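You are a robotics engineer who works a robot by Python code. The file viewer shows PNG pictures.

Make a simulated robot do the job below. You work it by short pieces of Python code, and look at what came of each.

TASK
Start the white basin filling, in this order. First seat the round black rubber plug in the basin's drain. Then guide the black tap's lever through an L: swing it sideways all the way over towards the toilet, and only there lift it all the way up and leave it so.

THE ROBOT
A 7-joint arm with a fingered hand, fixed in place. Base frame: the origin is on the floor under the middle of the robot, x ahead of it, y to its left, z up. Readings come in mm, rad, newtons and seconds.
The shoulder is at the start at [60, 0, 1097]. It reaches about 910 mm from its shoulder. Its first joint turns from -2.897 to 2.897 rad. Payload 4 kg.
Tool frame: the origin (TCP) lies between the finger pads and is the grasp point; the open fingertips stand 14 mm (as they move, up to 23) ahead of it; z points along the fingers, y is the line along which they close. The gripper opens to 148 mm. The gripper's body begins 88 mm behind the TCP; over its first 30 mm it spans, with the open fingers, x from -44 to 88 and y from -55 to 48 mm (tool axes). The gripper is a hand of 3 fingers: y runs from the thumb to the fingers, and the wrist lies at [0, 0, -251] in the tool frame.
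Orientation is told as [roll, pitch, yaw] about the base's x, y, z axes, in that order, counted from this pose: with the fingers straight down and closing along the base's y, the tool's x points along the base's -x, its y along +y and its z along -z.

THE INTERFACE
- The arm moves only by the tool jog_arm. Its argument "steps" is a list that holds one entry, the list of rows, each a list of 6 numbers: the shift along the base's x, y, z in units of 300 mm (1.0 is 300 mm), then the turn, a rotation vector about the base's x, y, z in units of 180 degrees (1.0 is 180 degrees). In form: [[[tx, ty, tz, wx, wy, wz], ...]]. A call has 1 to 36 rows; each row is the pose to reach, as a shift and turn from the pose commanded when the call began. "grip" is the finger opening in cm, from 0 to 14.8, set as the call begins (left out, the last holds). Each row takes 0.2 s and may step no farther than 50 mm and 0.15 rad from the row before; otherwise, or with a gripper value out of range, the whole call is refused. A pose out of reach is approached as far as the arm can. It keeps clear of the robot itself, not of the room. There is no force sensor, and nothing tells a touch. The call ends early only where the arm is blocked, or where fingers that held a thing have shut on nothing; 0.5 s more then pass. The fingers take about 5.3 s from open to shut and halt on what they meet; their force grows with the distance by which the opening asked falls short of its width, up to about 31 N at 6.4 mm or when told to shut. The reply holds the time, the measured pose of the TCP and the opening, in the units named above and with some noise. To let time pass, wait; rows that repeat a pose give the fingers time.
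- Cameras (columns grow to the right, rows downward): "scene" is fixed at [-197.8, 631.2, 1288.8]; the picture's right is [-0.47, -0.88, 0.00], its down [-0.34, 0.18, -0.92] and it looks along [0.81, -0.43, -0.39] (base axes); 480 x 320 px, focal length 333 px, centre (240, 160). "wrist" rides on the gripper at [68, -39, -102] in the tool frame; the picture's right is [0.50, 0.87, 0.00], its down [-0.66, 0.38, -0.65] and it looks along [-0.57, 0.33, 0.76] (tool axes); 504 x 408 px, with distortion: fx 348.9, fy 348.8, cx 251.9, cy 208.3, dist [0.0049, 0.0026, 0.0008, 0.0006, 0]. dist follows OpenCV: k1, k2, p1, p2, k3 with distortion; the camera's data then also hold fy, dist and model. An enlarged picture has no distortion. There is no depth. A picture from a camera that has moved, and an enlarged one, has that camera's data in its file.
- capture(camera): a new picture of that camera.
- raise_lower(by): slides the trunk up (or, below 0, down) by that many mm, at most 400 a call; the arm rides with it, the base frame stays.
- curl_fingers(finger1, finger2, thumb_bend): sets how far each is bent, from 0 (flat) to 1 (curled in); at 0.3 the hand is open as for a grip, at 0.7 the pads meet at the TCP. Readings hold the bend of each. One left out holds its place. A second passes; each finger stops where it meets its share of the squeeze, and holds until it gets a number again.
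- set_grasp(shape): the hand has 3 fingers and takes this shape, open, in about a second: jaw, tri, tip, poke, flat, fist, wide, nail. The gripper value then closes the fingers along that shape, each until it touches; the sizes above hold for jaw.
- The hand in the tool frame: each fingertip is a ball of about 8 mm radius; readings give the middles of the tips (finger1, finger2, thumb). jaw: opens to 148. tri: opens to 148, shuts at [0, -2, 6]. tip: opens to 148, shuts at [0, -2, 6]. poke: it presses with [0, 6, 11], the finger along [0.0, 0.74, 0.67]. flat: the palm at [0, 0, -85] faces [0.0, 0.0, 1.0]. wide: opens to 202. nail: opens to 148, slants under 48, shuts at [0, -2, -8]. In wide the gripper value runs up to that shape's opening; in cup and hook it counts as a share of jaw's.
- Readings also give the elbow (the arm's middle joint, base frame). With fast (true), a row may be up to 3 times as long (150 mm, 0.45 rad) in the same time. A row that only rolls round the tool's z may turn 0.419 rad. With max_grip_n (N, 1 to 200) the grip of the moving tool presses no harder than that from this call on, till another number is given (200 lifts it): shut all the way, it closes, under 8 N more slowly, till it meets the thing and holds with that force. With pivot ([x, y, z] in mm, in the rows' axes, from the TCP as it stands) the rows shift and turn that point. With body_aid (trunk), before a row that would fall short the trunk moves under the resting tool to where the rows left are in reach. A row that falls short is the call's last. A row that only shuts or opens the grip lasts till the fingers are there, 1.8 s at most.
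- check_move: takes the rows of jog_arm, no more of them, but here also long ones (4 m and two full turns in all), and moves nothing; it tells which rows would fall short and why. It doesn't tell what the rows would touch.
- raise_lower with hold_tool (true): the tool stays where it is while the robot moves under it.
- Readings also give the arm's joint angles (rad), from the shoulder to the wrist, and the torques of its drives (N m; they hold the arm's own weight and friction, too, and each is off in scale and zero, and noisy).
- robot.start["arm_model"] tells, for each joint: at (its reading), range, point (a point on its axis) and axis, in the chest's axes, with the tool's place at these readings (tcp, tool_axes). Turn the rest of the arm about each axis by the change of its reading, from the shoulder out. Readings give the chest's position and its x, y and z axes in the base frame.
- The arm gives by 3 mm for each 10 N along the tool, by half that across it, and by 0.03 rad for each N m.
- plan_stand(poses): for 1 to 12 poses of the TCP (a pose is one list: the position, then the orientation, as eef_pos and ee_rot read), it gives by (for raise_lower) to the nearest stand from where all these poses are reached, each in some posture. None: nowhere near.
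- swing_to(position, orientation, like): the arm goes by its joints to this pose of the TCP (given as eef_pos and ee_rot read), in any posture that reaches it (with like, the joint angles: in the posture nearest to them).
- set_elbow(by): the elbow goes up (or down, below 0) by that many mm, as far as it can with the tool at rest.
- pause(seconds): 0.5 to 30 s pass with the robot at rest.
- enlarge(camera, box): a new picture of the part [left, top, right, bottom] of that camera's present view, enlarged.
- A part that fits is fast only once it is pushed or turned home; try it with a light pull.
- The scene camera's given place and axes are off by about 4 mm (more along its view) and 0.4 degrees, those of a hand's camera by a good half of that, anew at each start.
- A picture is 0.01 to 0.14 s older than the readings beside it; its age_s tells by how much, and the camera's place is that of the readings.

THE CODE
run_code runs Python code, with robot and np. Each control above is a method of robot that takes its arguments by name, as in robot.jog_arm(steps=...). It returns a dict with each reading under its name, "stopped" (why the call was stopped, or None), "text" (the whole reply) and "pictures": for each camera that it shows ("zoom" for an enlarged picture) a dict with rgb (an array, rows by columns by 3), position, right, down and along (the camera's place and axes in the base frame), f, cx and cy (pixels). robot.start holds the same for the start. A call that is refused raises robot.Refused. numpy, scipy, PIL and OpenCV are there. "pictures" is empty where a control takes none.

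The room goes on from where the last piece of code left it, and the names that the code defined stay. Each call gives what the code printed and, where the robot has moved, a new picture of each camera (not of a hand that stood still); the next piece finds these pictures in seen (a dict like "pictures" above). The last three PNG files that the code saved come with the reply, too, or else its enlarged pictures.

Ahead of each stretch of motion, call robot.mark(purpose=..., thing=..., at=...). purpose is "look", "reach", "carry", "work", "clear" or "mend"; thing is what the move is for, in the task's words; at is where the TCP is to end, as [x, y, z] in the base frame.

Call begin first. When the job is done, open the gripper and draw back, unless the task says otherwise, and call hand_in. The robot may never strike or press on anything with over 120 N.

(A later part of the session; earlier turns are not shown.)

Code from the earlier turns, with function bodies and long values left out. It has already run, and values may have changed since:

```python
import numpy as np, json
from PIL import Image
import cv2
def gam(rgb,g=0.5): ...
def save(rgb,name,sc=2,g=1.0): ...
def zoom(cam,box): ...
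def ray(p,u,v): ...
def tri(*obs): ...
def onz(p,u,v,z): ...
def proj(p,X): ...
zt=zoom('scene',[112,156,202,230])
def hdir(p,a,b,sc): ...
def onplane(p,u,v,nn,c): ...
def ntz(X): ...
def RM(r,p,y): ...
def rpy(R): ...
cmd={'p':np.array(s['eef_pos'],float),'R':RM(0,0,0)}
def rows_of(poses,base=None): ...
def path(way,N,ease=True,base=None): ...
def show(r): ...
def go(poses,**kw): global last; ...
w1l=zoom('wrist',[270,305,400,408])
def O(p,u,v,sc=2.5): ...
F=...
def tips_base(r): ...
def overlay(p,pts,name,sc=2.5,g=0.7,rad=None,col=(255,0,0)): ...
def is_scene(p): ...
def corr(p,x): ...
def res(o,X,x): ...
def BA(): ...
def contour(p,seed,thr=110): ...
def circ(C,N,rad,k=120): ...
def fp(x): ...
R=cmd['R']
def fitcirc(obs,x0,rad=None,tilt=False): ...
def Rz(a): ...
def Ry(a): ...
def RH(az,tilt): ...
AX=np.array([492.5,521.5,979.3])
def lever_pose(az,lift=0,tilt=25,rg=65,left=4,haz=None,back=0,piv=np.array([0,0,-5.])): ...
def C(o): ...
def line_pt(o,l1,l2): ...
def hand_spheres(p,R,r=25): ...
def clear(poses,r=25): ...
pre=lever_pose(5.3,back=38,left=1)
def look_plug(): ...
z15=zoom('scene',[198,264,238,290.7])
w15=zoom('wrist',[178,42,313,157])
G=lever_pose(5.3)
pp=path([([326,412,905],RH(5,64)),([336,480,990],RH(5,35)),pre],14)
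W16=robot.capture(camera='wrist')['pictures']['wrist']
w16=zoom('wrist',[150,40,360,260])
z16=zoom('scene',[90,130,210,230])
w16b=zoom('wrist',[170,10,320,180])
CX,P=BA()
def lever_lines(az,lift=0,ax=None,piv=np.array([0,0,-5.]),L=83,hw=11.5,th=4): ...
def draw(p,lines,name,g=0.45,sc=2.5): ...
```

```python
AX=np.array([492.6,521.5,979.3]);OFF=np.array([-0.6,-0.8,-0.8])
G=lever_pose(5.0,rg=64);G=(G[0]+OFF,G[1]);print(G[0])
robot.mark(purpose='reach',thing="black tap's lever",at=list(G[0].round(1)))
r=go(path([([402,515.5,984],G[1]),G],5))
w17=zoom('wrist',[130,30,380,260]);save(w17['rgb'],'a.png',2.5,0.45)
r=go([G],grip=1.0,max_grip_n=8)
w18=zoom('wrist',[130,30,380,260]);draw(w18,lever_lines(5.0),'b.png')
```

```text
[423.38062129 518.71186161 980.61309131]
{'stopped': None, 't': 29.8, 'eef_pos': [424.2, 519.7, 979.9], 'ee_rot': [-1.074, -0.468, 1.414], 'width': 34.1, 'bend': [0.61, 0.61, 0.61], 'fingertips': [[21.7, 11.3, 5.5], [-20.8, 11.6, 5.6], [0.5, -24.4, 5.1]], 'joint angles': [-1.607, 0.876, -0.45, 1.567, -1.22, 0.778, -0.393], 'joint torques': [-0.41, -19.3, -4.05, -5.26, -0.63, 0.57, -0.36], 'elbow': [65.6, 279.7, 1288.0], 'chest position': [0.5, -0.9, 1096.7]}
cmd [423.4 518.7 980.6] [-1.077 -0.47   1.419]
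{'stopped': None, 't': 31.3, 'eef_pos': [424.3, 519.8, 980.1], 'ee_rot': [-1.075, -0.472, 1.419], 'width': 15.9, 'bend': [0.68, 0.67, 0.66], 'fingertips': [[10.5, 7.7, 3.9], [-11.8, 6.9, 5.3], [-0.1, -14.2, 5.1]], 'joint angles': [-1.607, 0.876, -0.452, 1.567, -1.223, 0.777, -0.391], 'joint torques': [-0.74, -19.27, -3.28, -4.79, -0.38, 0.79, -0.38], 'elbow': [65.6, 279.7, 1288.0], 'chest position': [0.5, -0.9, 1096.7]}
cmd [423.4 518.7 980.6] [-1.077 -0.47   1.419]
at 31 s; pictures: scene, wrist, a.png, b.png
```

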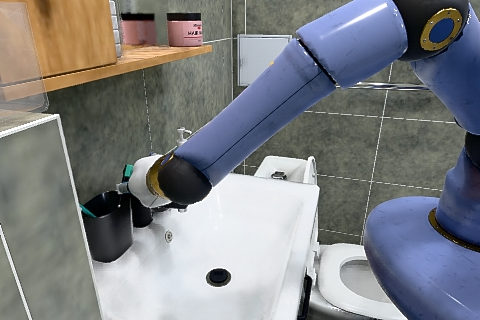

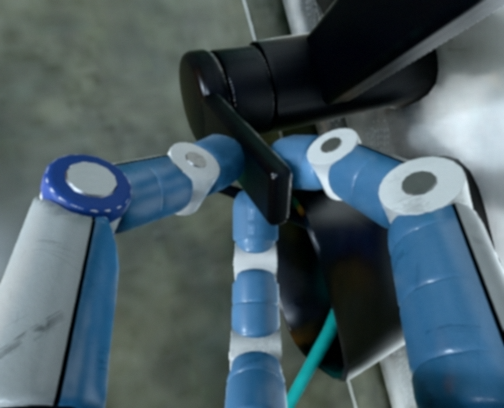

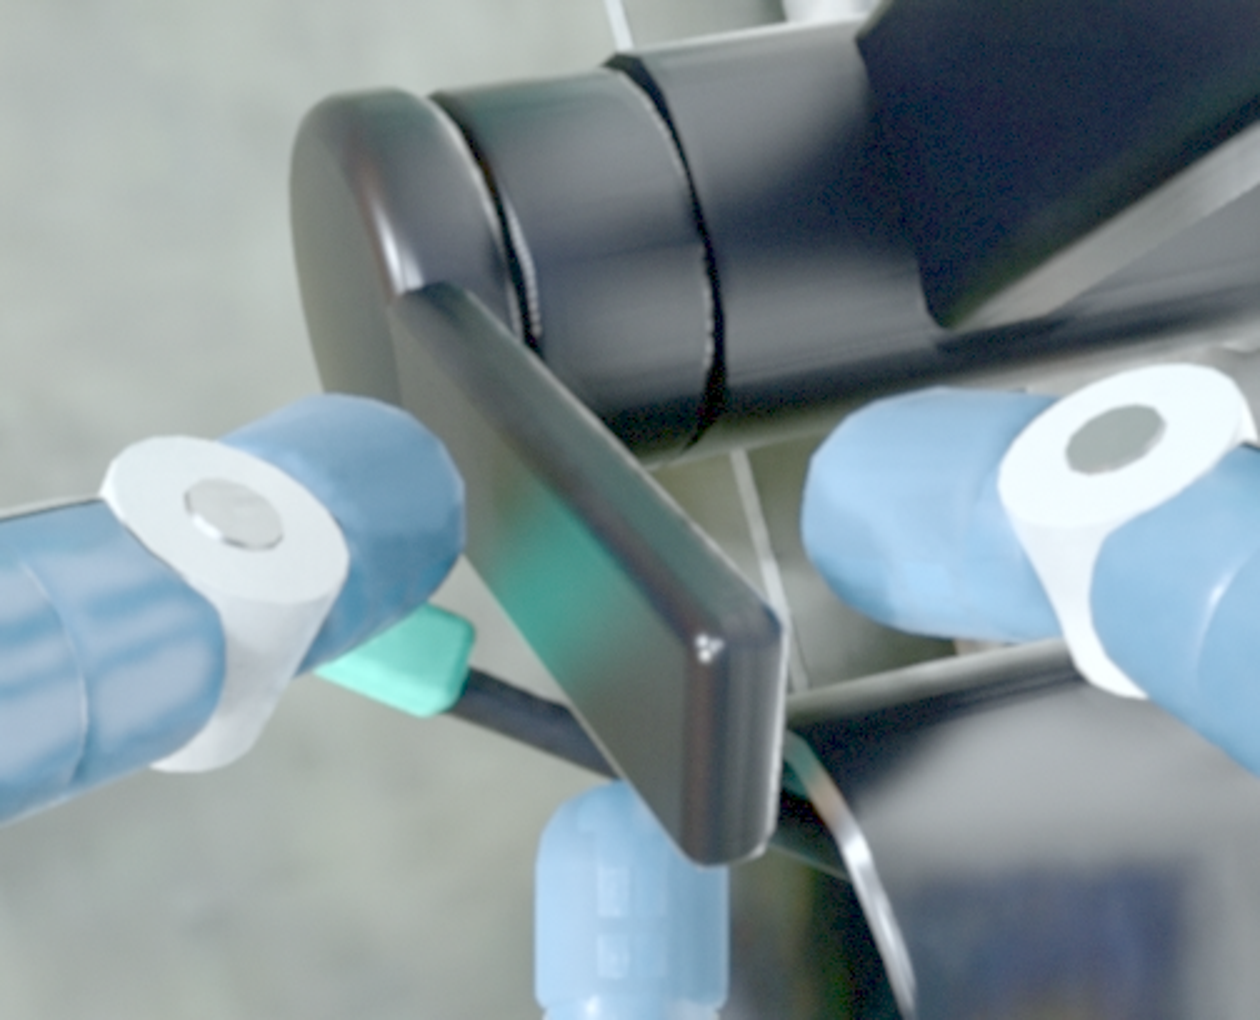

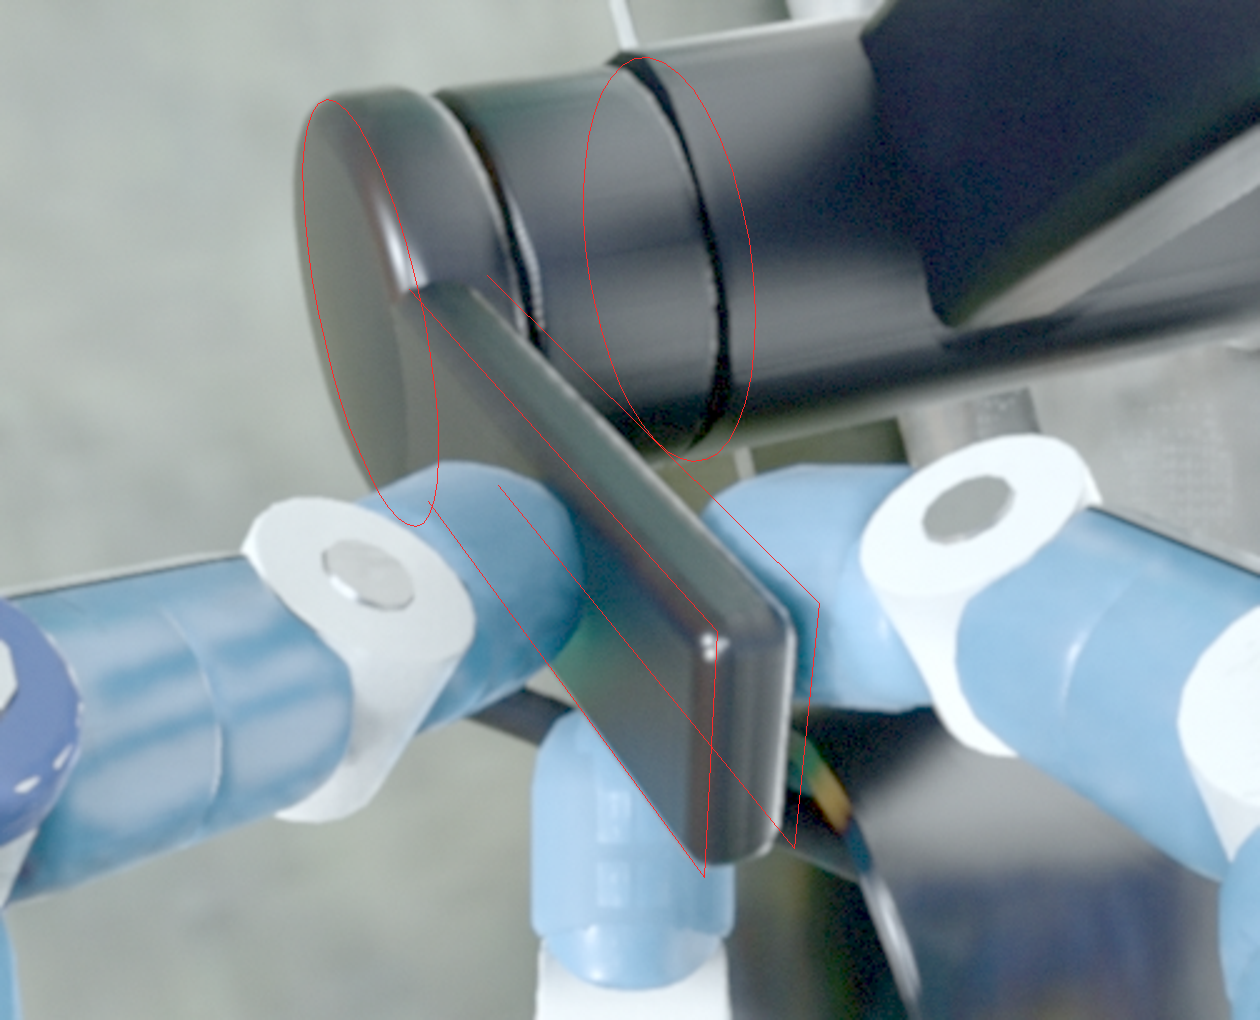

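```python
def LP(az,lift=0,tilt=25,**k):
    p,R_=lever_pose(az,lift,tilt,rg=64,**k);return p+OFF,R_
def ease(N): u=np.arange(1,N+1)/N;return 0.45*u+0.55*(0.5-0.5*np.cos(np.pi*u))
robot.mark(purpose='work',thing="black tap's lever",at=list(LP(90)[0].round(1)))
r=go([LP(5+80*u) for u in ease(15)])
def look_lever(az,lift=0,box=[130,20,380,260],**k):
    w=zoom('wrist',box);draw(w,lever_lines(az,lift,**k),'a.png');z=zoom('scene',[112,135,222,215]);draw(z,lever_lines(az,lift,**k),'b.png');return w,z
w19,z19=look_lever(85)
```

```text
{'stopped': None, 't': 35.1, 'eef_pos': [479.6, 451.2, 979.6], 'ee_rot': [-1.076, -0.468, 2.819], 'width': 15.2, 'bend': [0.7, 0.7, 0.66], 'fingertips': [[7.8, 5.5, 2.9], [-8.4, 5.1, 3.1], [-0.3, -14.8, 6.0]], 'joint angles': [0.295, 1.169, 1.189, 1.829, -2.742, -0.096, -1.168], 'joint torques': [-1.36, -16.26, 7.65, -3.34, -0.06, 0.09, -0.39], 'elbow': [371.5, -58.5, 1216.2], 'chest position': [0.3, -1.5, 1096.7]}
cmd [482.  452.8 980.6] [-1.077 -0.47   2.815]
at 35 s; pictures: scene, wrist, a.png, b.png
```

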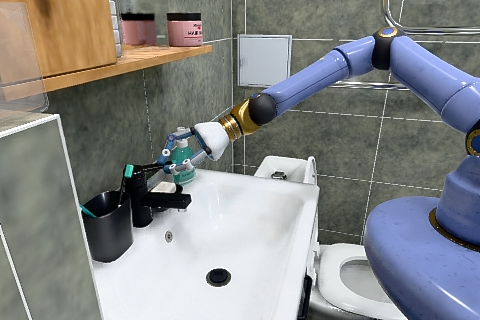

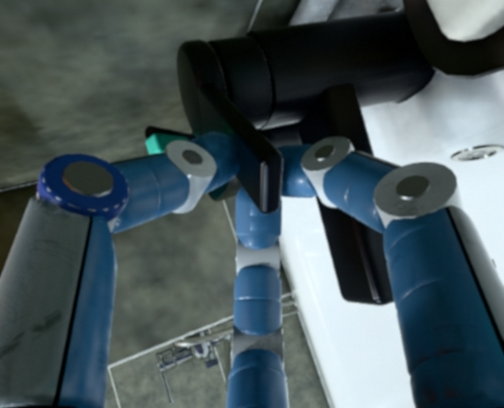

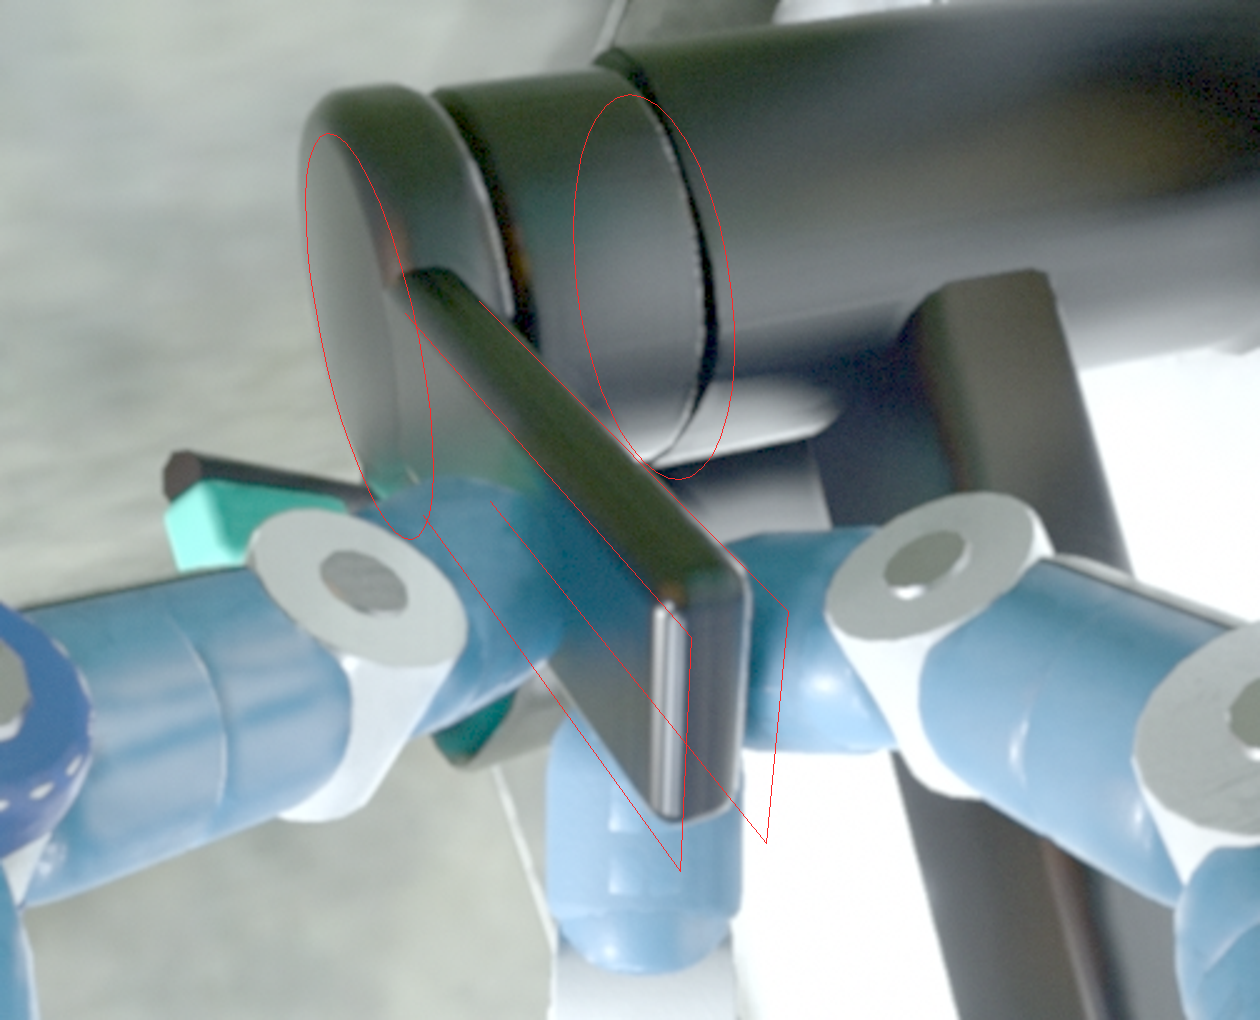

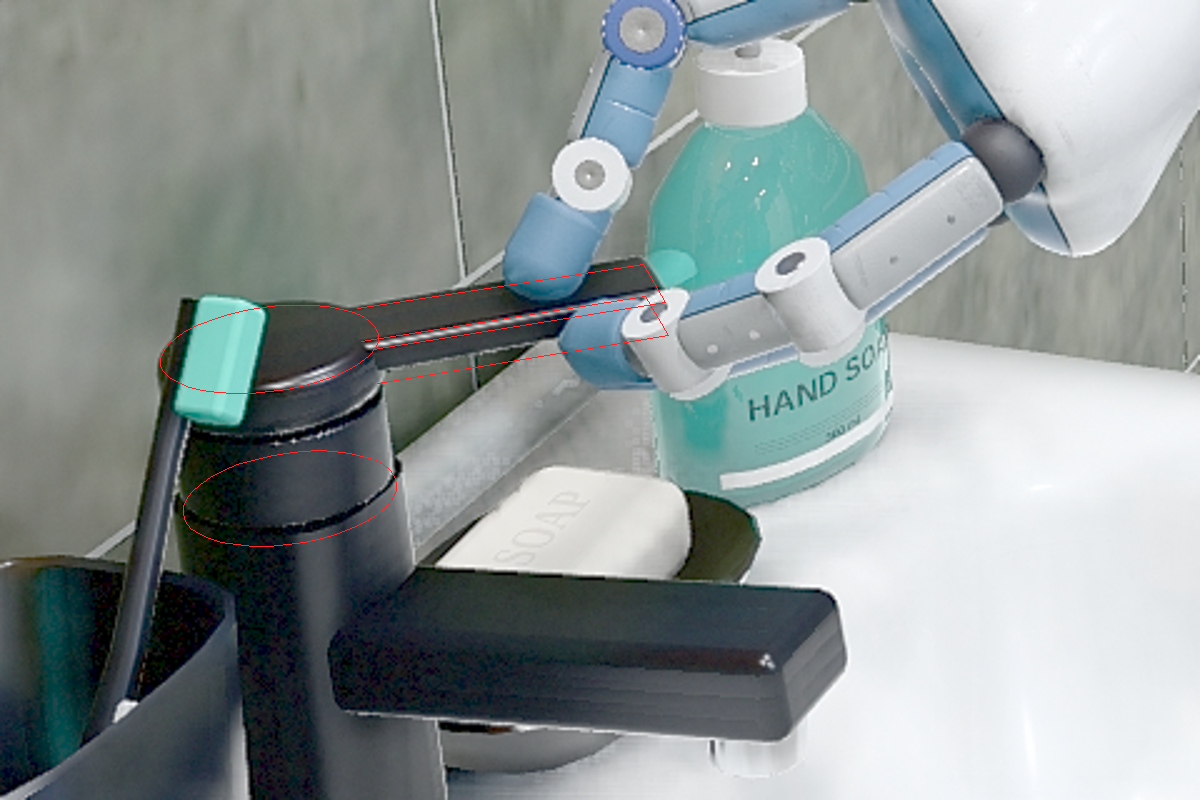

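```python
zA=zoom('scene',[140,145,188,177])
print(robot.check_move(steps=[rows_of([LP(89),LP(93),LP(97),LP(95,10,31),LP(95,20,37),LP(95,30,43)])])['text'])
r=go([LP(a) for a in (87.5,90,92)])
w20,z20=look_lever(90)
zB=zoom('scene',[140,145,188,177])
Image.fromarray(np.vstack([gam(zA['rgb']),gam(zB['rgb'])])).resize((960,1280),Image.BICUBIC).save('c.png')
```

```text
every row is in reach
fingertips at the last pose, as now bent (base frame): [[498.0, 461.0, 1005.0], [483.0, 465.0, 1011.0], [500.0, 478.0, 1019.0]]
{'stopped': None, 't': 36.2, 'eef_pos': [487.1, 450.3, 981.6], 'ee_rot': [-1.074, -0.472, 2.945], 'width': 15.3, 'bend': [0.7, 0.7, 0.66], 'fingertips': [[7.5, 7.3, 2.1], [-8.1, 6.6, 2.9], [0.2, -13.9, 5.2]], 'joint angles': [0.241, 1.14, 1.098, 1.693, -2.681, -0.339, -1.248], 'joint torques': [0.45, -18.16, 6.99, -5.6, 0.29, 1.21, -0.37], 'elbow': [367.9, -42.0, 1223.0], 'chest position': [-0.8, -1.1, 1097.3]}
cmd [490.4 452.1 980.6] [-1.077 -0.47   2.937]
at 36 s; pictures: scene, wrist, a.png, b.png, c.png
```

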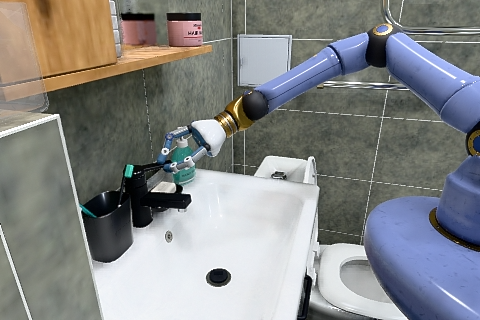

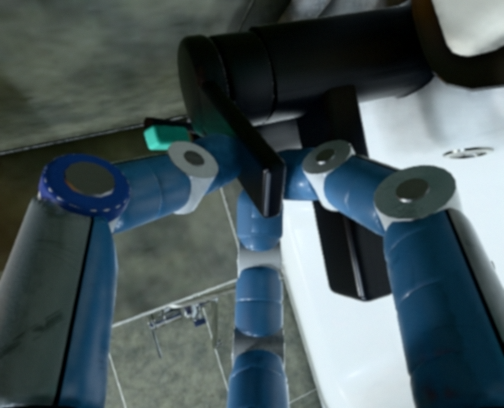

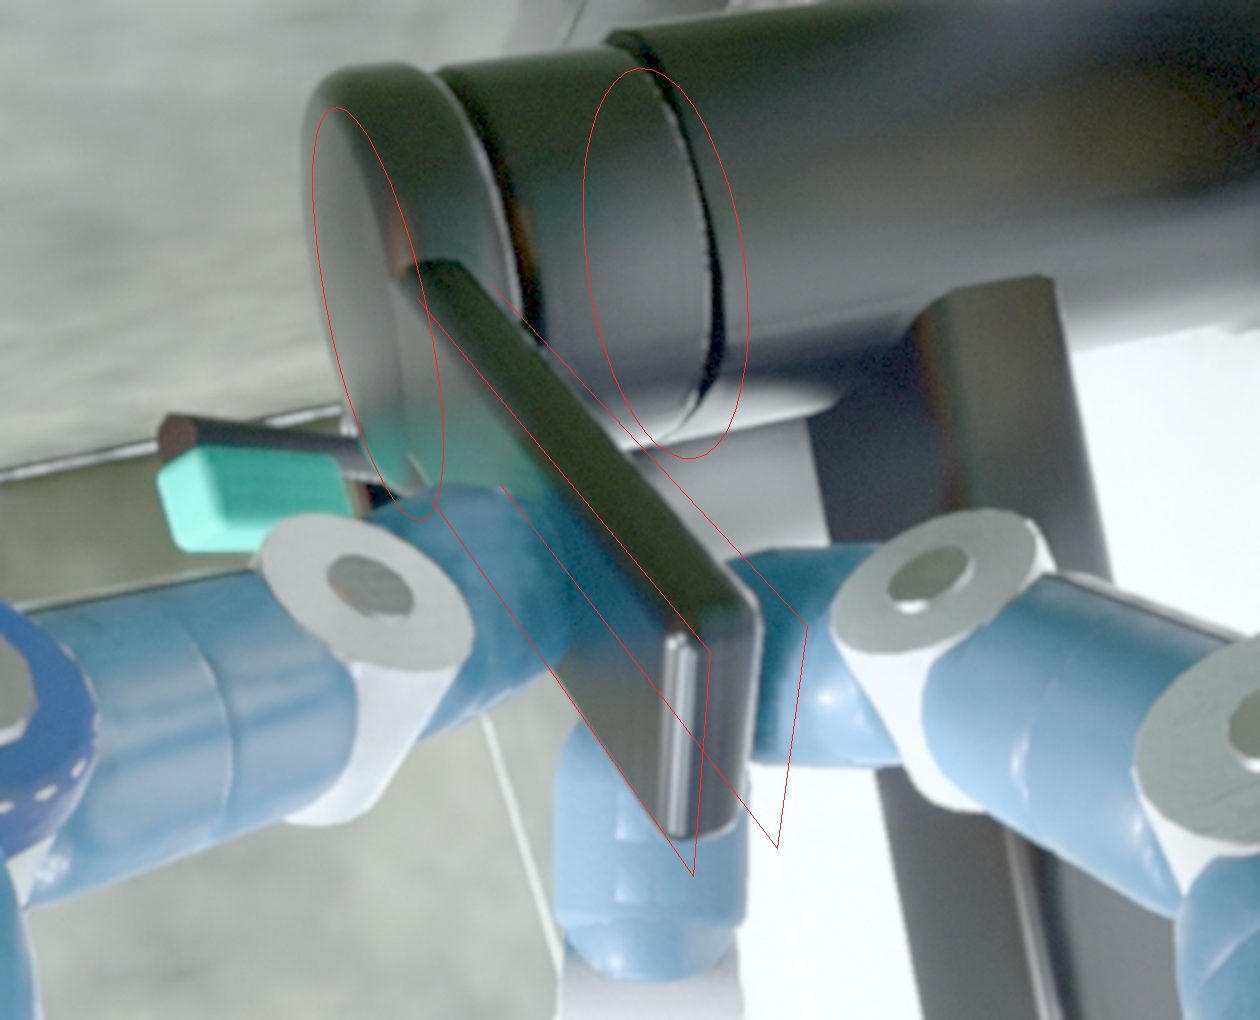

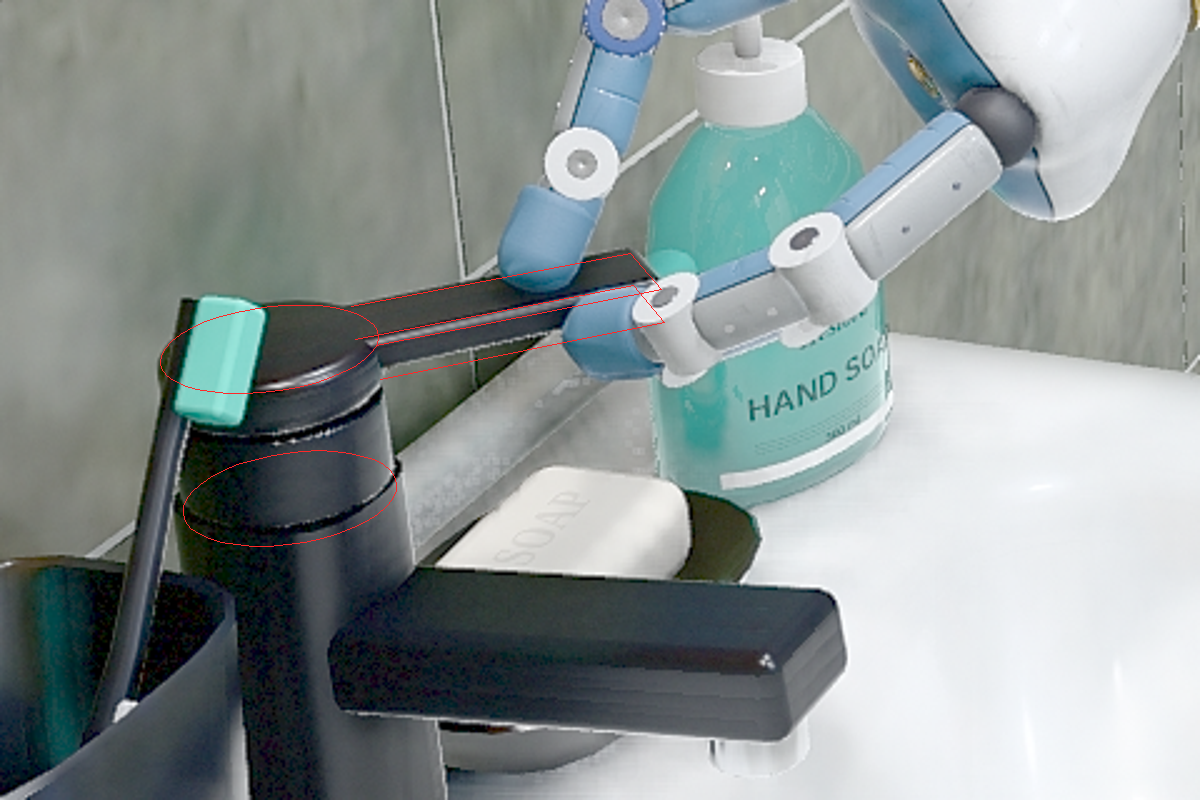

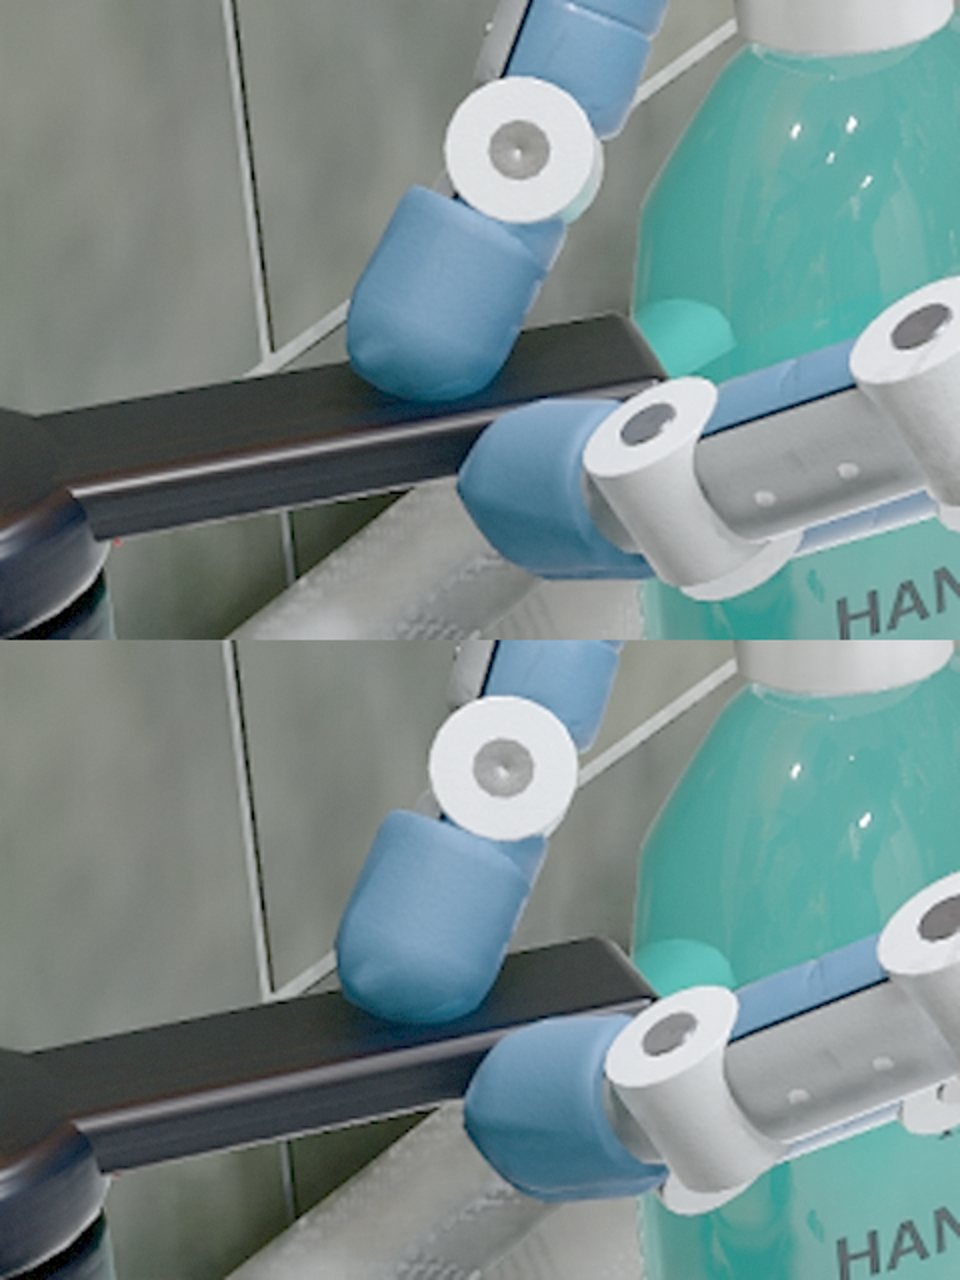

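```python
r=go([LP(93,haz=92),LP(94,haz=92)])
w21,z21=look_lever(90)
zC=zoom('scene',[140,145,188,177])
Image.fromarray(np.vstack([gam(zB['rgb']),gam(zC['rgb'])])).resize((960,1280),Image.BICUBIC).save('c.png')
```

```text
{'stopped': None, 't': 36.9, 'eef_pos': [488.0, 451.1, 980.7], 'ee_rot': [-1.074, -0.472, 2.947], 'width': 15.5, 'bend': [0.7, 0.7, 0.66], 'fingertips': [[5.2, 8.3, 3.2], [-8.9, 8.0, 4.0], [0.2, -13.9, 5.2]], 'joint angles': [0.227, 1.119, 1.072, 1.686, -2.609, -0.356, -1.3], 'joint torques': [1.36, -18.95, 5.85, -7.82, 0.53, 1.88, -0.42], 'elbow': [367.7, -39.3, 1228.2], 'chest position': [-0.5, 0.3, 1096.4]}
cmd [492.6 452.  980.6] [-1.077 -0.47   2.937]
at 37 s; pictures: scene, wrist, a.png, b.png, c.png
```

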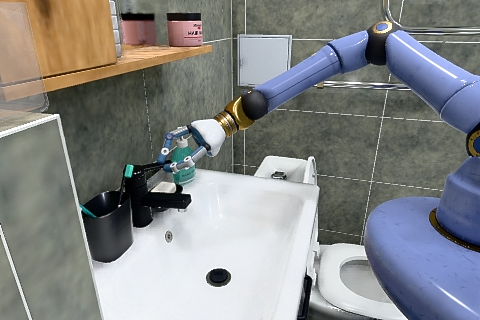

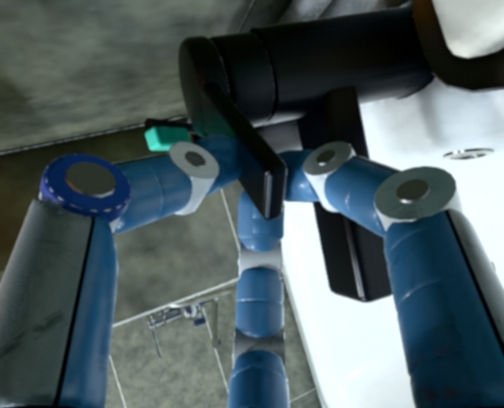

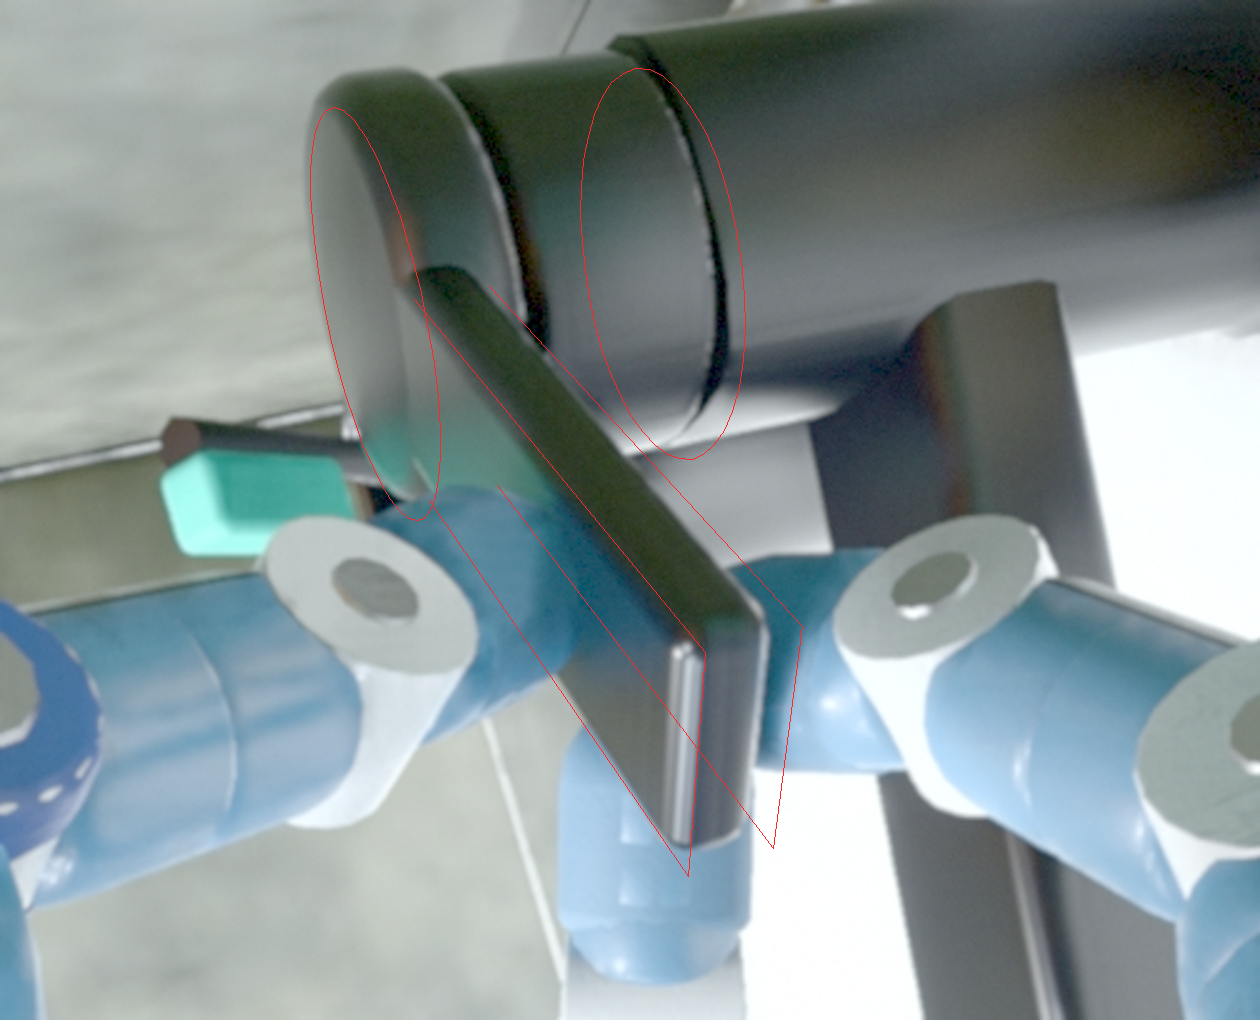

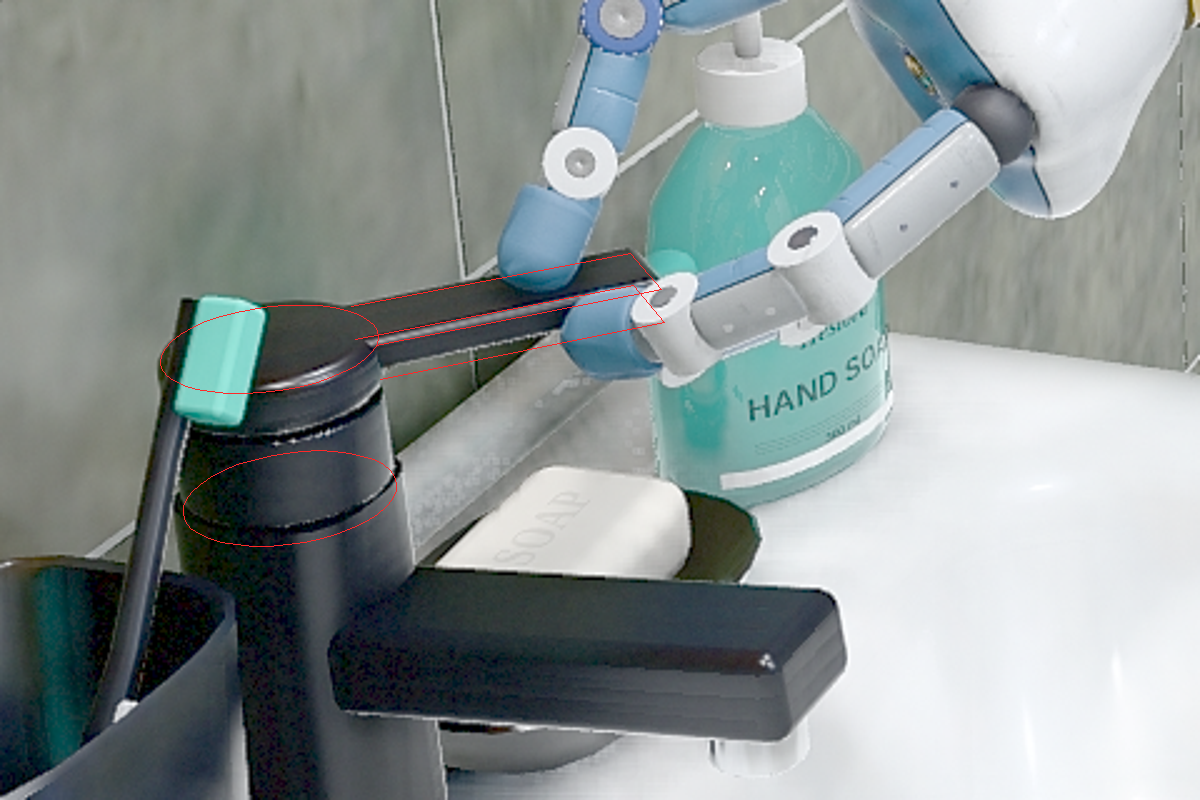

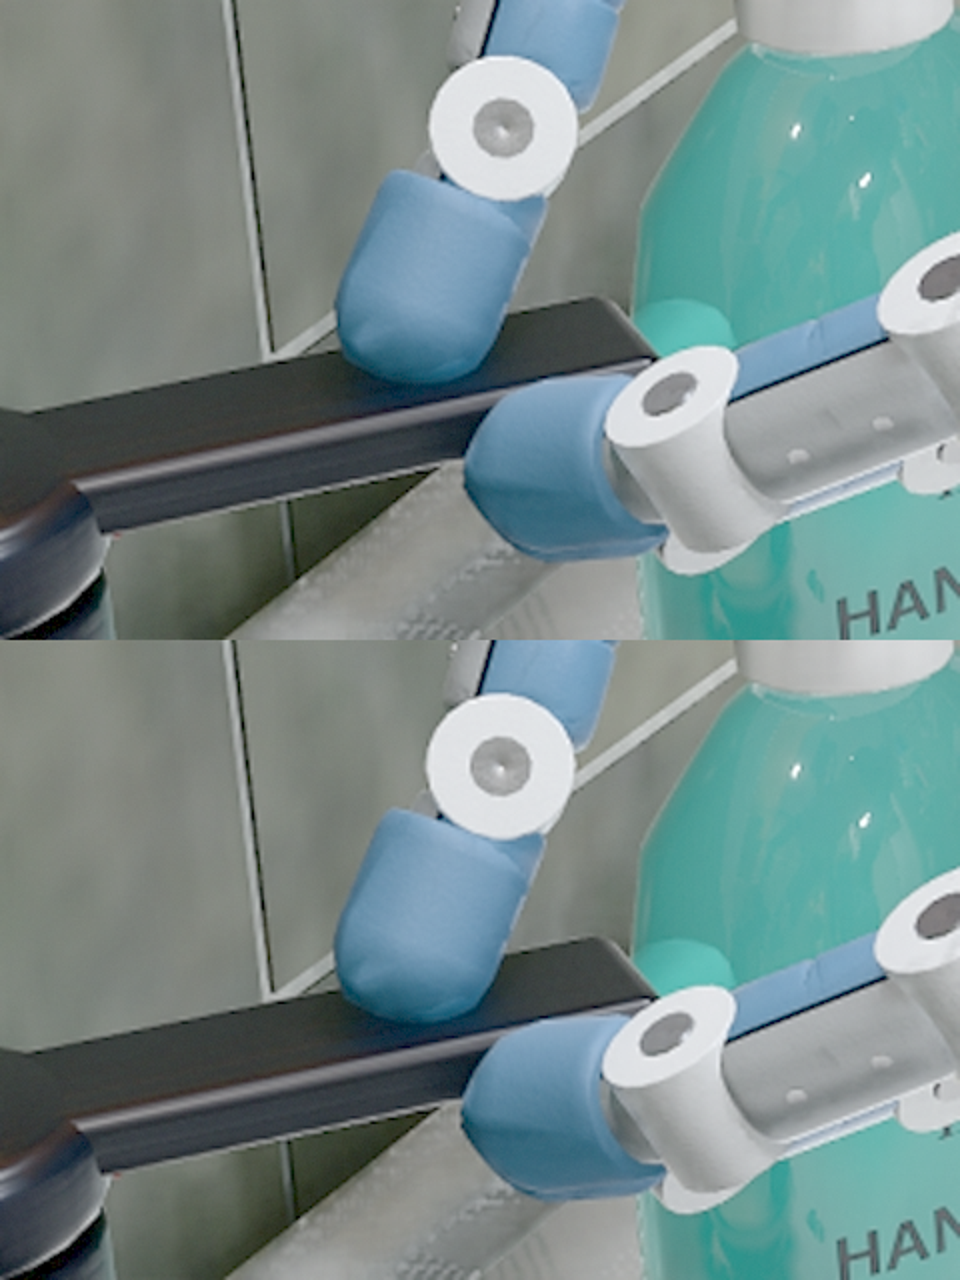

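```python
PIV=np.array([5,0,-8.])
def LL(l,piv=None,k=0.8):
    p,R_=LP(90,l,25+k*l,haz=92,piv=PIV if piv is None else piv);return p+[2.4,0,0],R_
robot.mark(purpose='work',thing="black tap's lever",at=list(LL(25)[0].round(1)))
r=go([LL(16*u) for u in ease(6)])
w22,z22=look_lever(90,16,piv=PIV)
zD=zoom('scene',[120,140,180,180]);save(zD['rgb'],'c.png',2.5,0.45)
```

```text
{'stopped': None, 't': 38.4, 'eef_pos': [486.9, 456.5, 999.9], 'ee_rot': [-0.841, -0.412, 2.84], 'width': 15.6, 'bend': [0.7, 0.7, 0.66], 'fingertips': [[7.5, 8.0, 2.4], [-7.7, 6.5, 2.5], [0.2, -13.9, 5.2]], 'joint angles': [-0.052, 0.794, 0.705, 1.614, -2.452, -0.524, -1.152], 'joint torques': [0.65, -18.71, 3.36, -8.02, 0.54, 1.42, -0.31], 'elbow': [319.3, 37.1, 1311.6], 'chest position': [-0.3, 0.4, 1096.9]}
cmd [ 490.5  457.6 1000.3] [-0.84  -0.406  2.836]
at 39 s; pictures: scene, wrist, a.png, b.png, c.png
```

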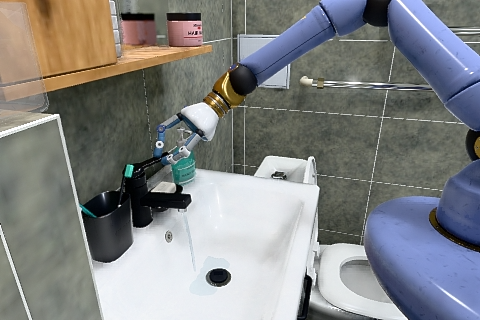

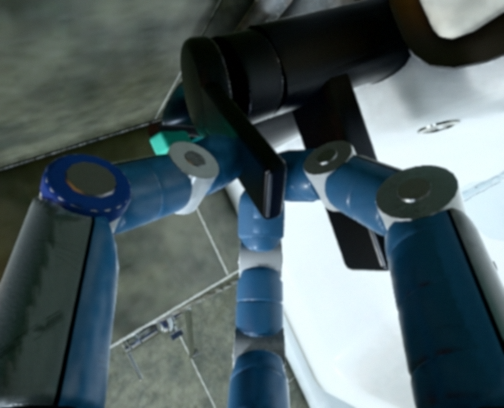

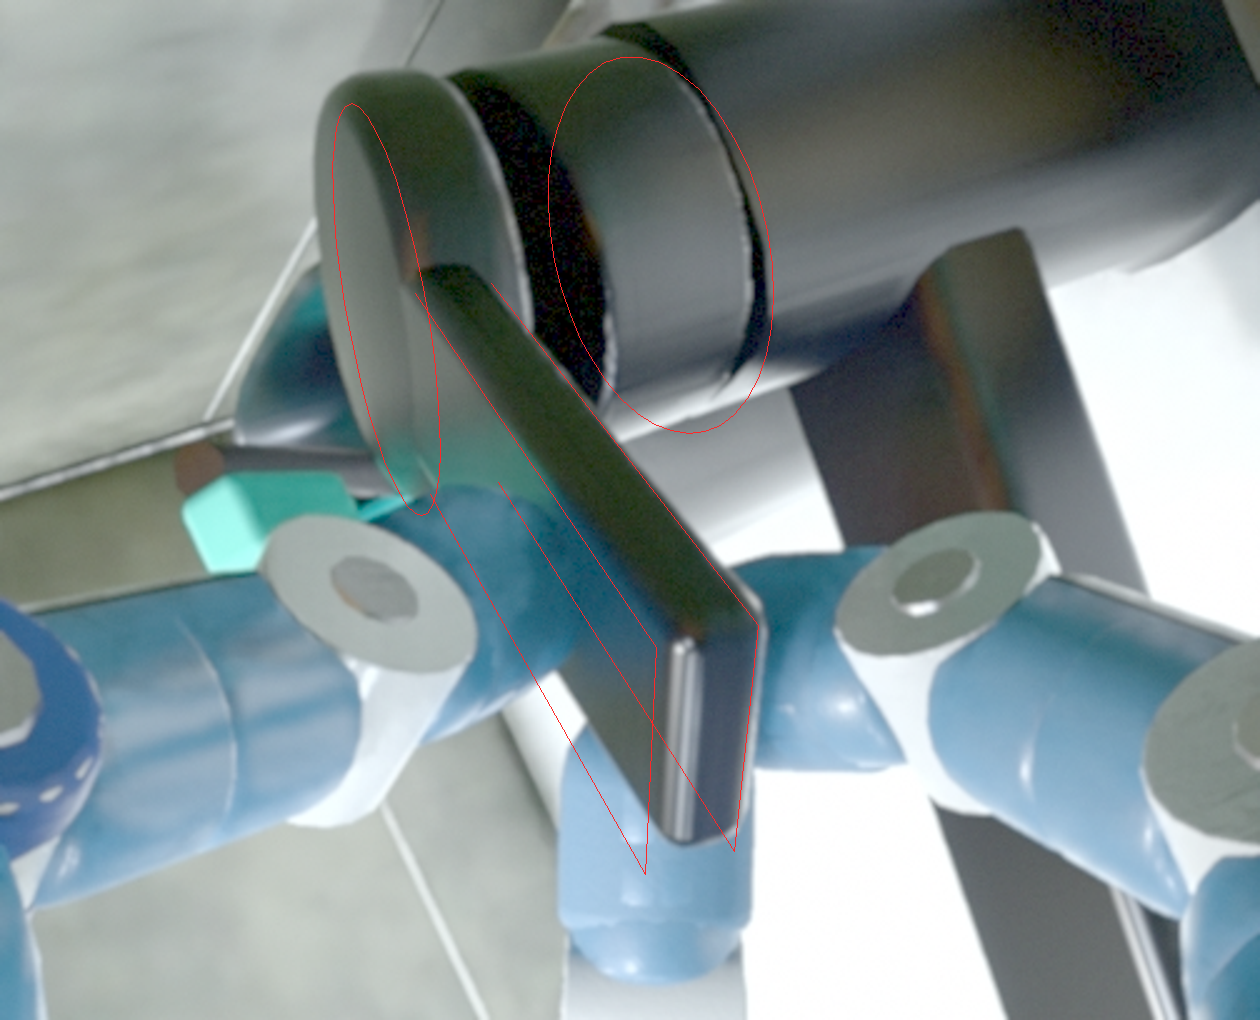

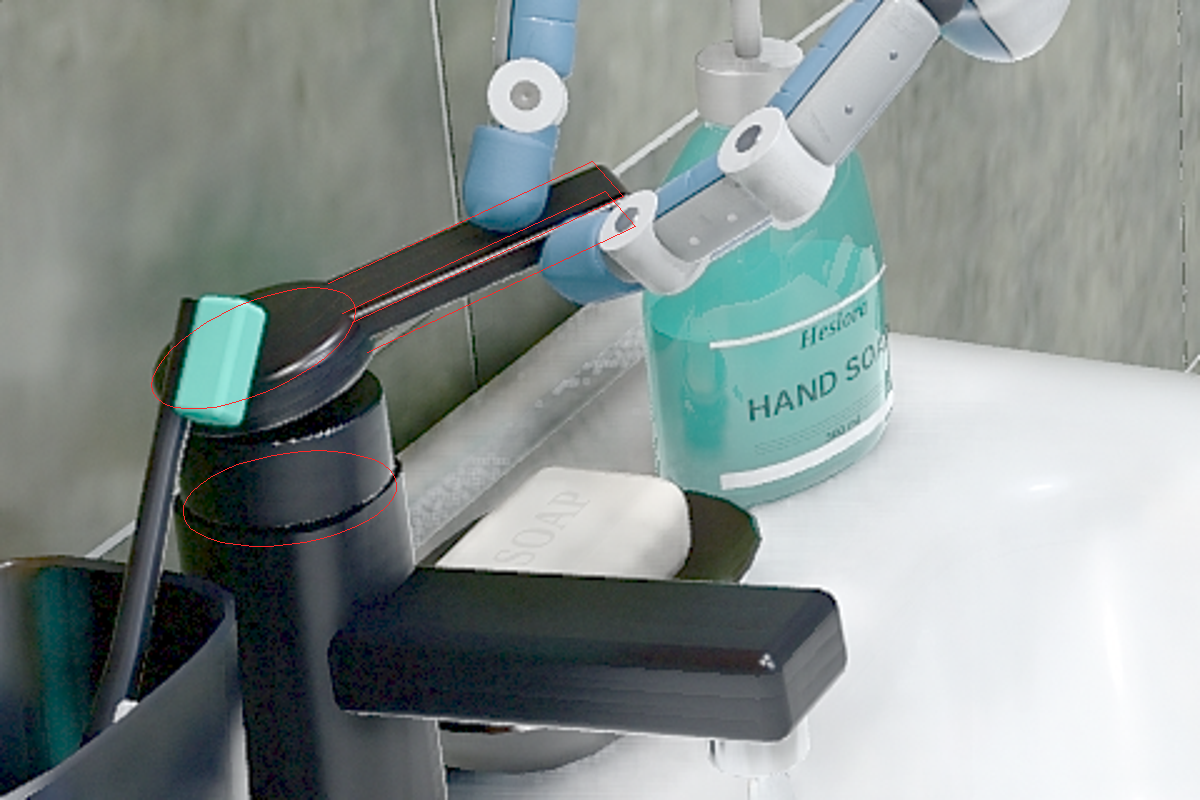

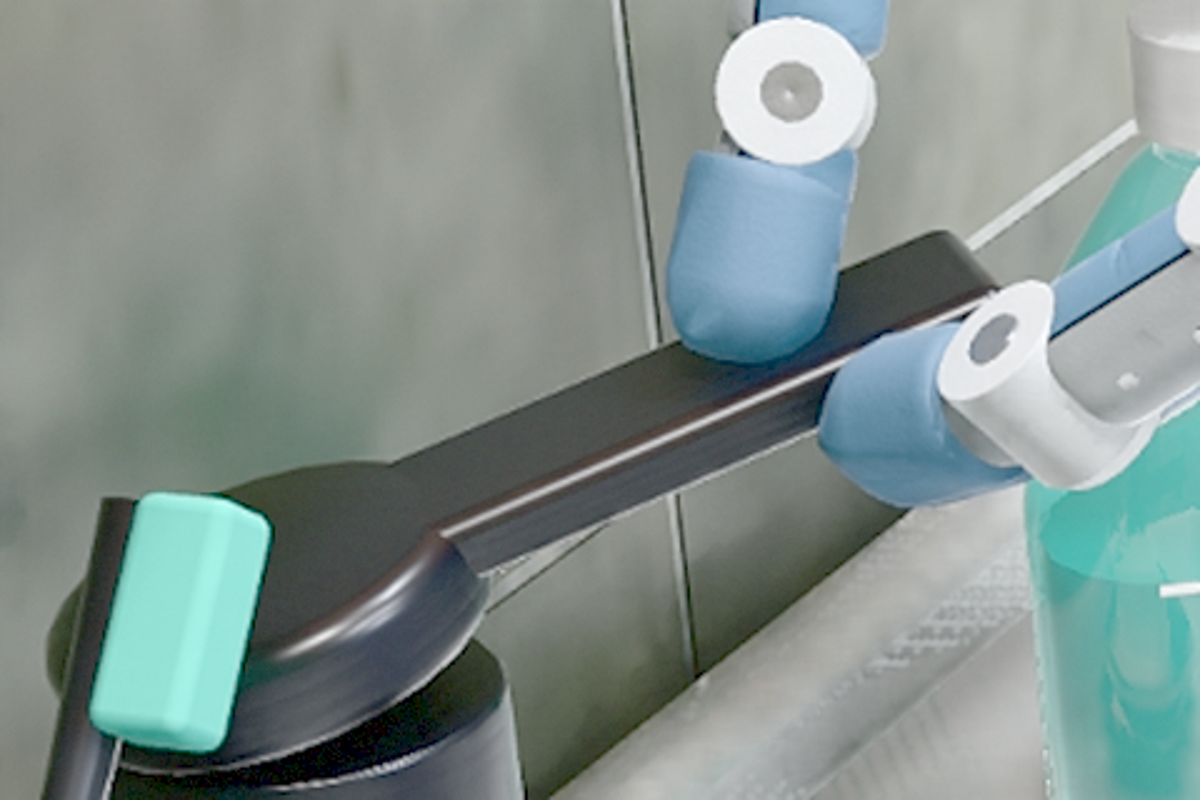

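```python
PIV=np.array([16,0,-9.])
print(LL(13.3,k=0.96)[0],cmd['p'],clear([LL(32,k=0.96)],14))
r=go([LL(l,k=0.96) for l in (16,19,22)])
w23,z23=look_lever(90,22,piv=PIV)
zE=zoom('scene',[120,135,180,175]);save(zE['rgb'],'c.png',2.5,0.45)
```

```text
[490.53793977 456.96605956 999.72491709] [ 490.53788006  457.62967347 1000.27360639] {'spout': np.float64(74.6), 'brush': np.float64(53.3), 'teal': np.float64(167.3), 'pump': np.float64(115.8), 'shelf': np.float64(-1.1), 'lever': np.float64(69.2)}
{'stopped': None, 't': 39.6, 'eef_pos': [486.8, 460.2, 1010.8], 'ee_rot': [-0.691, -0.363, 2.784], 'width': 15.6, 'bend': [0.7, 0.7, 0.66], 'fingertips': [[6.5, 8.6, 2.2], [-7.5, 7.9, 3.4], [0.2, -13.9, 5.2]], 'joint angles': [-0.276, 0.696, 0.459, 1.51, -2.534, -0.656, -0.932], 'joint torques': [1.22, -18.96, 0.77, -8.84, 0.31, 2.07, -0.33], 'elbow': [290.7, 80.9, 1332.5], 'chest position': [-0.3, 0.2, 1095.9]}
cmd [ 490.5  462.4 1011.4] [-0.694 -0.354  2.782]
at 40 s; pictures: scene, wrist, a.png, b.png, c.png
```

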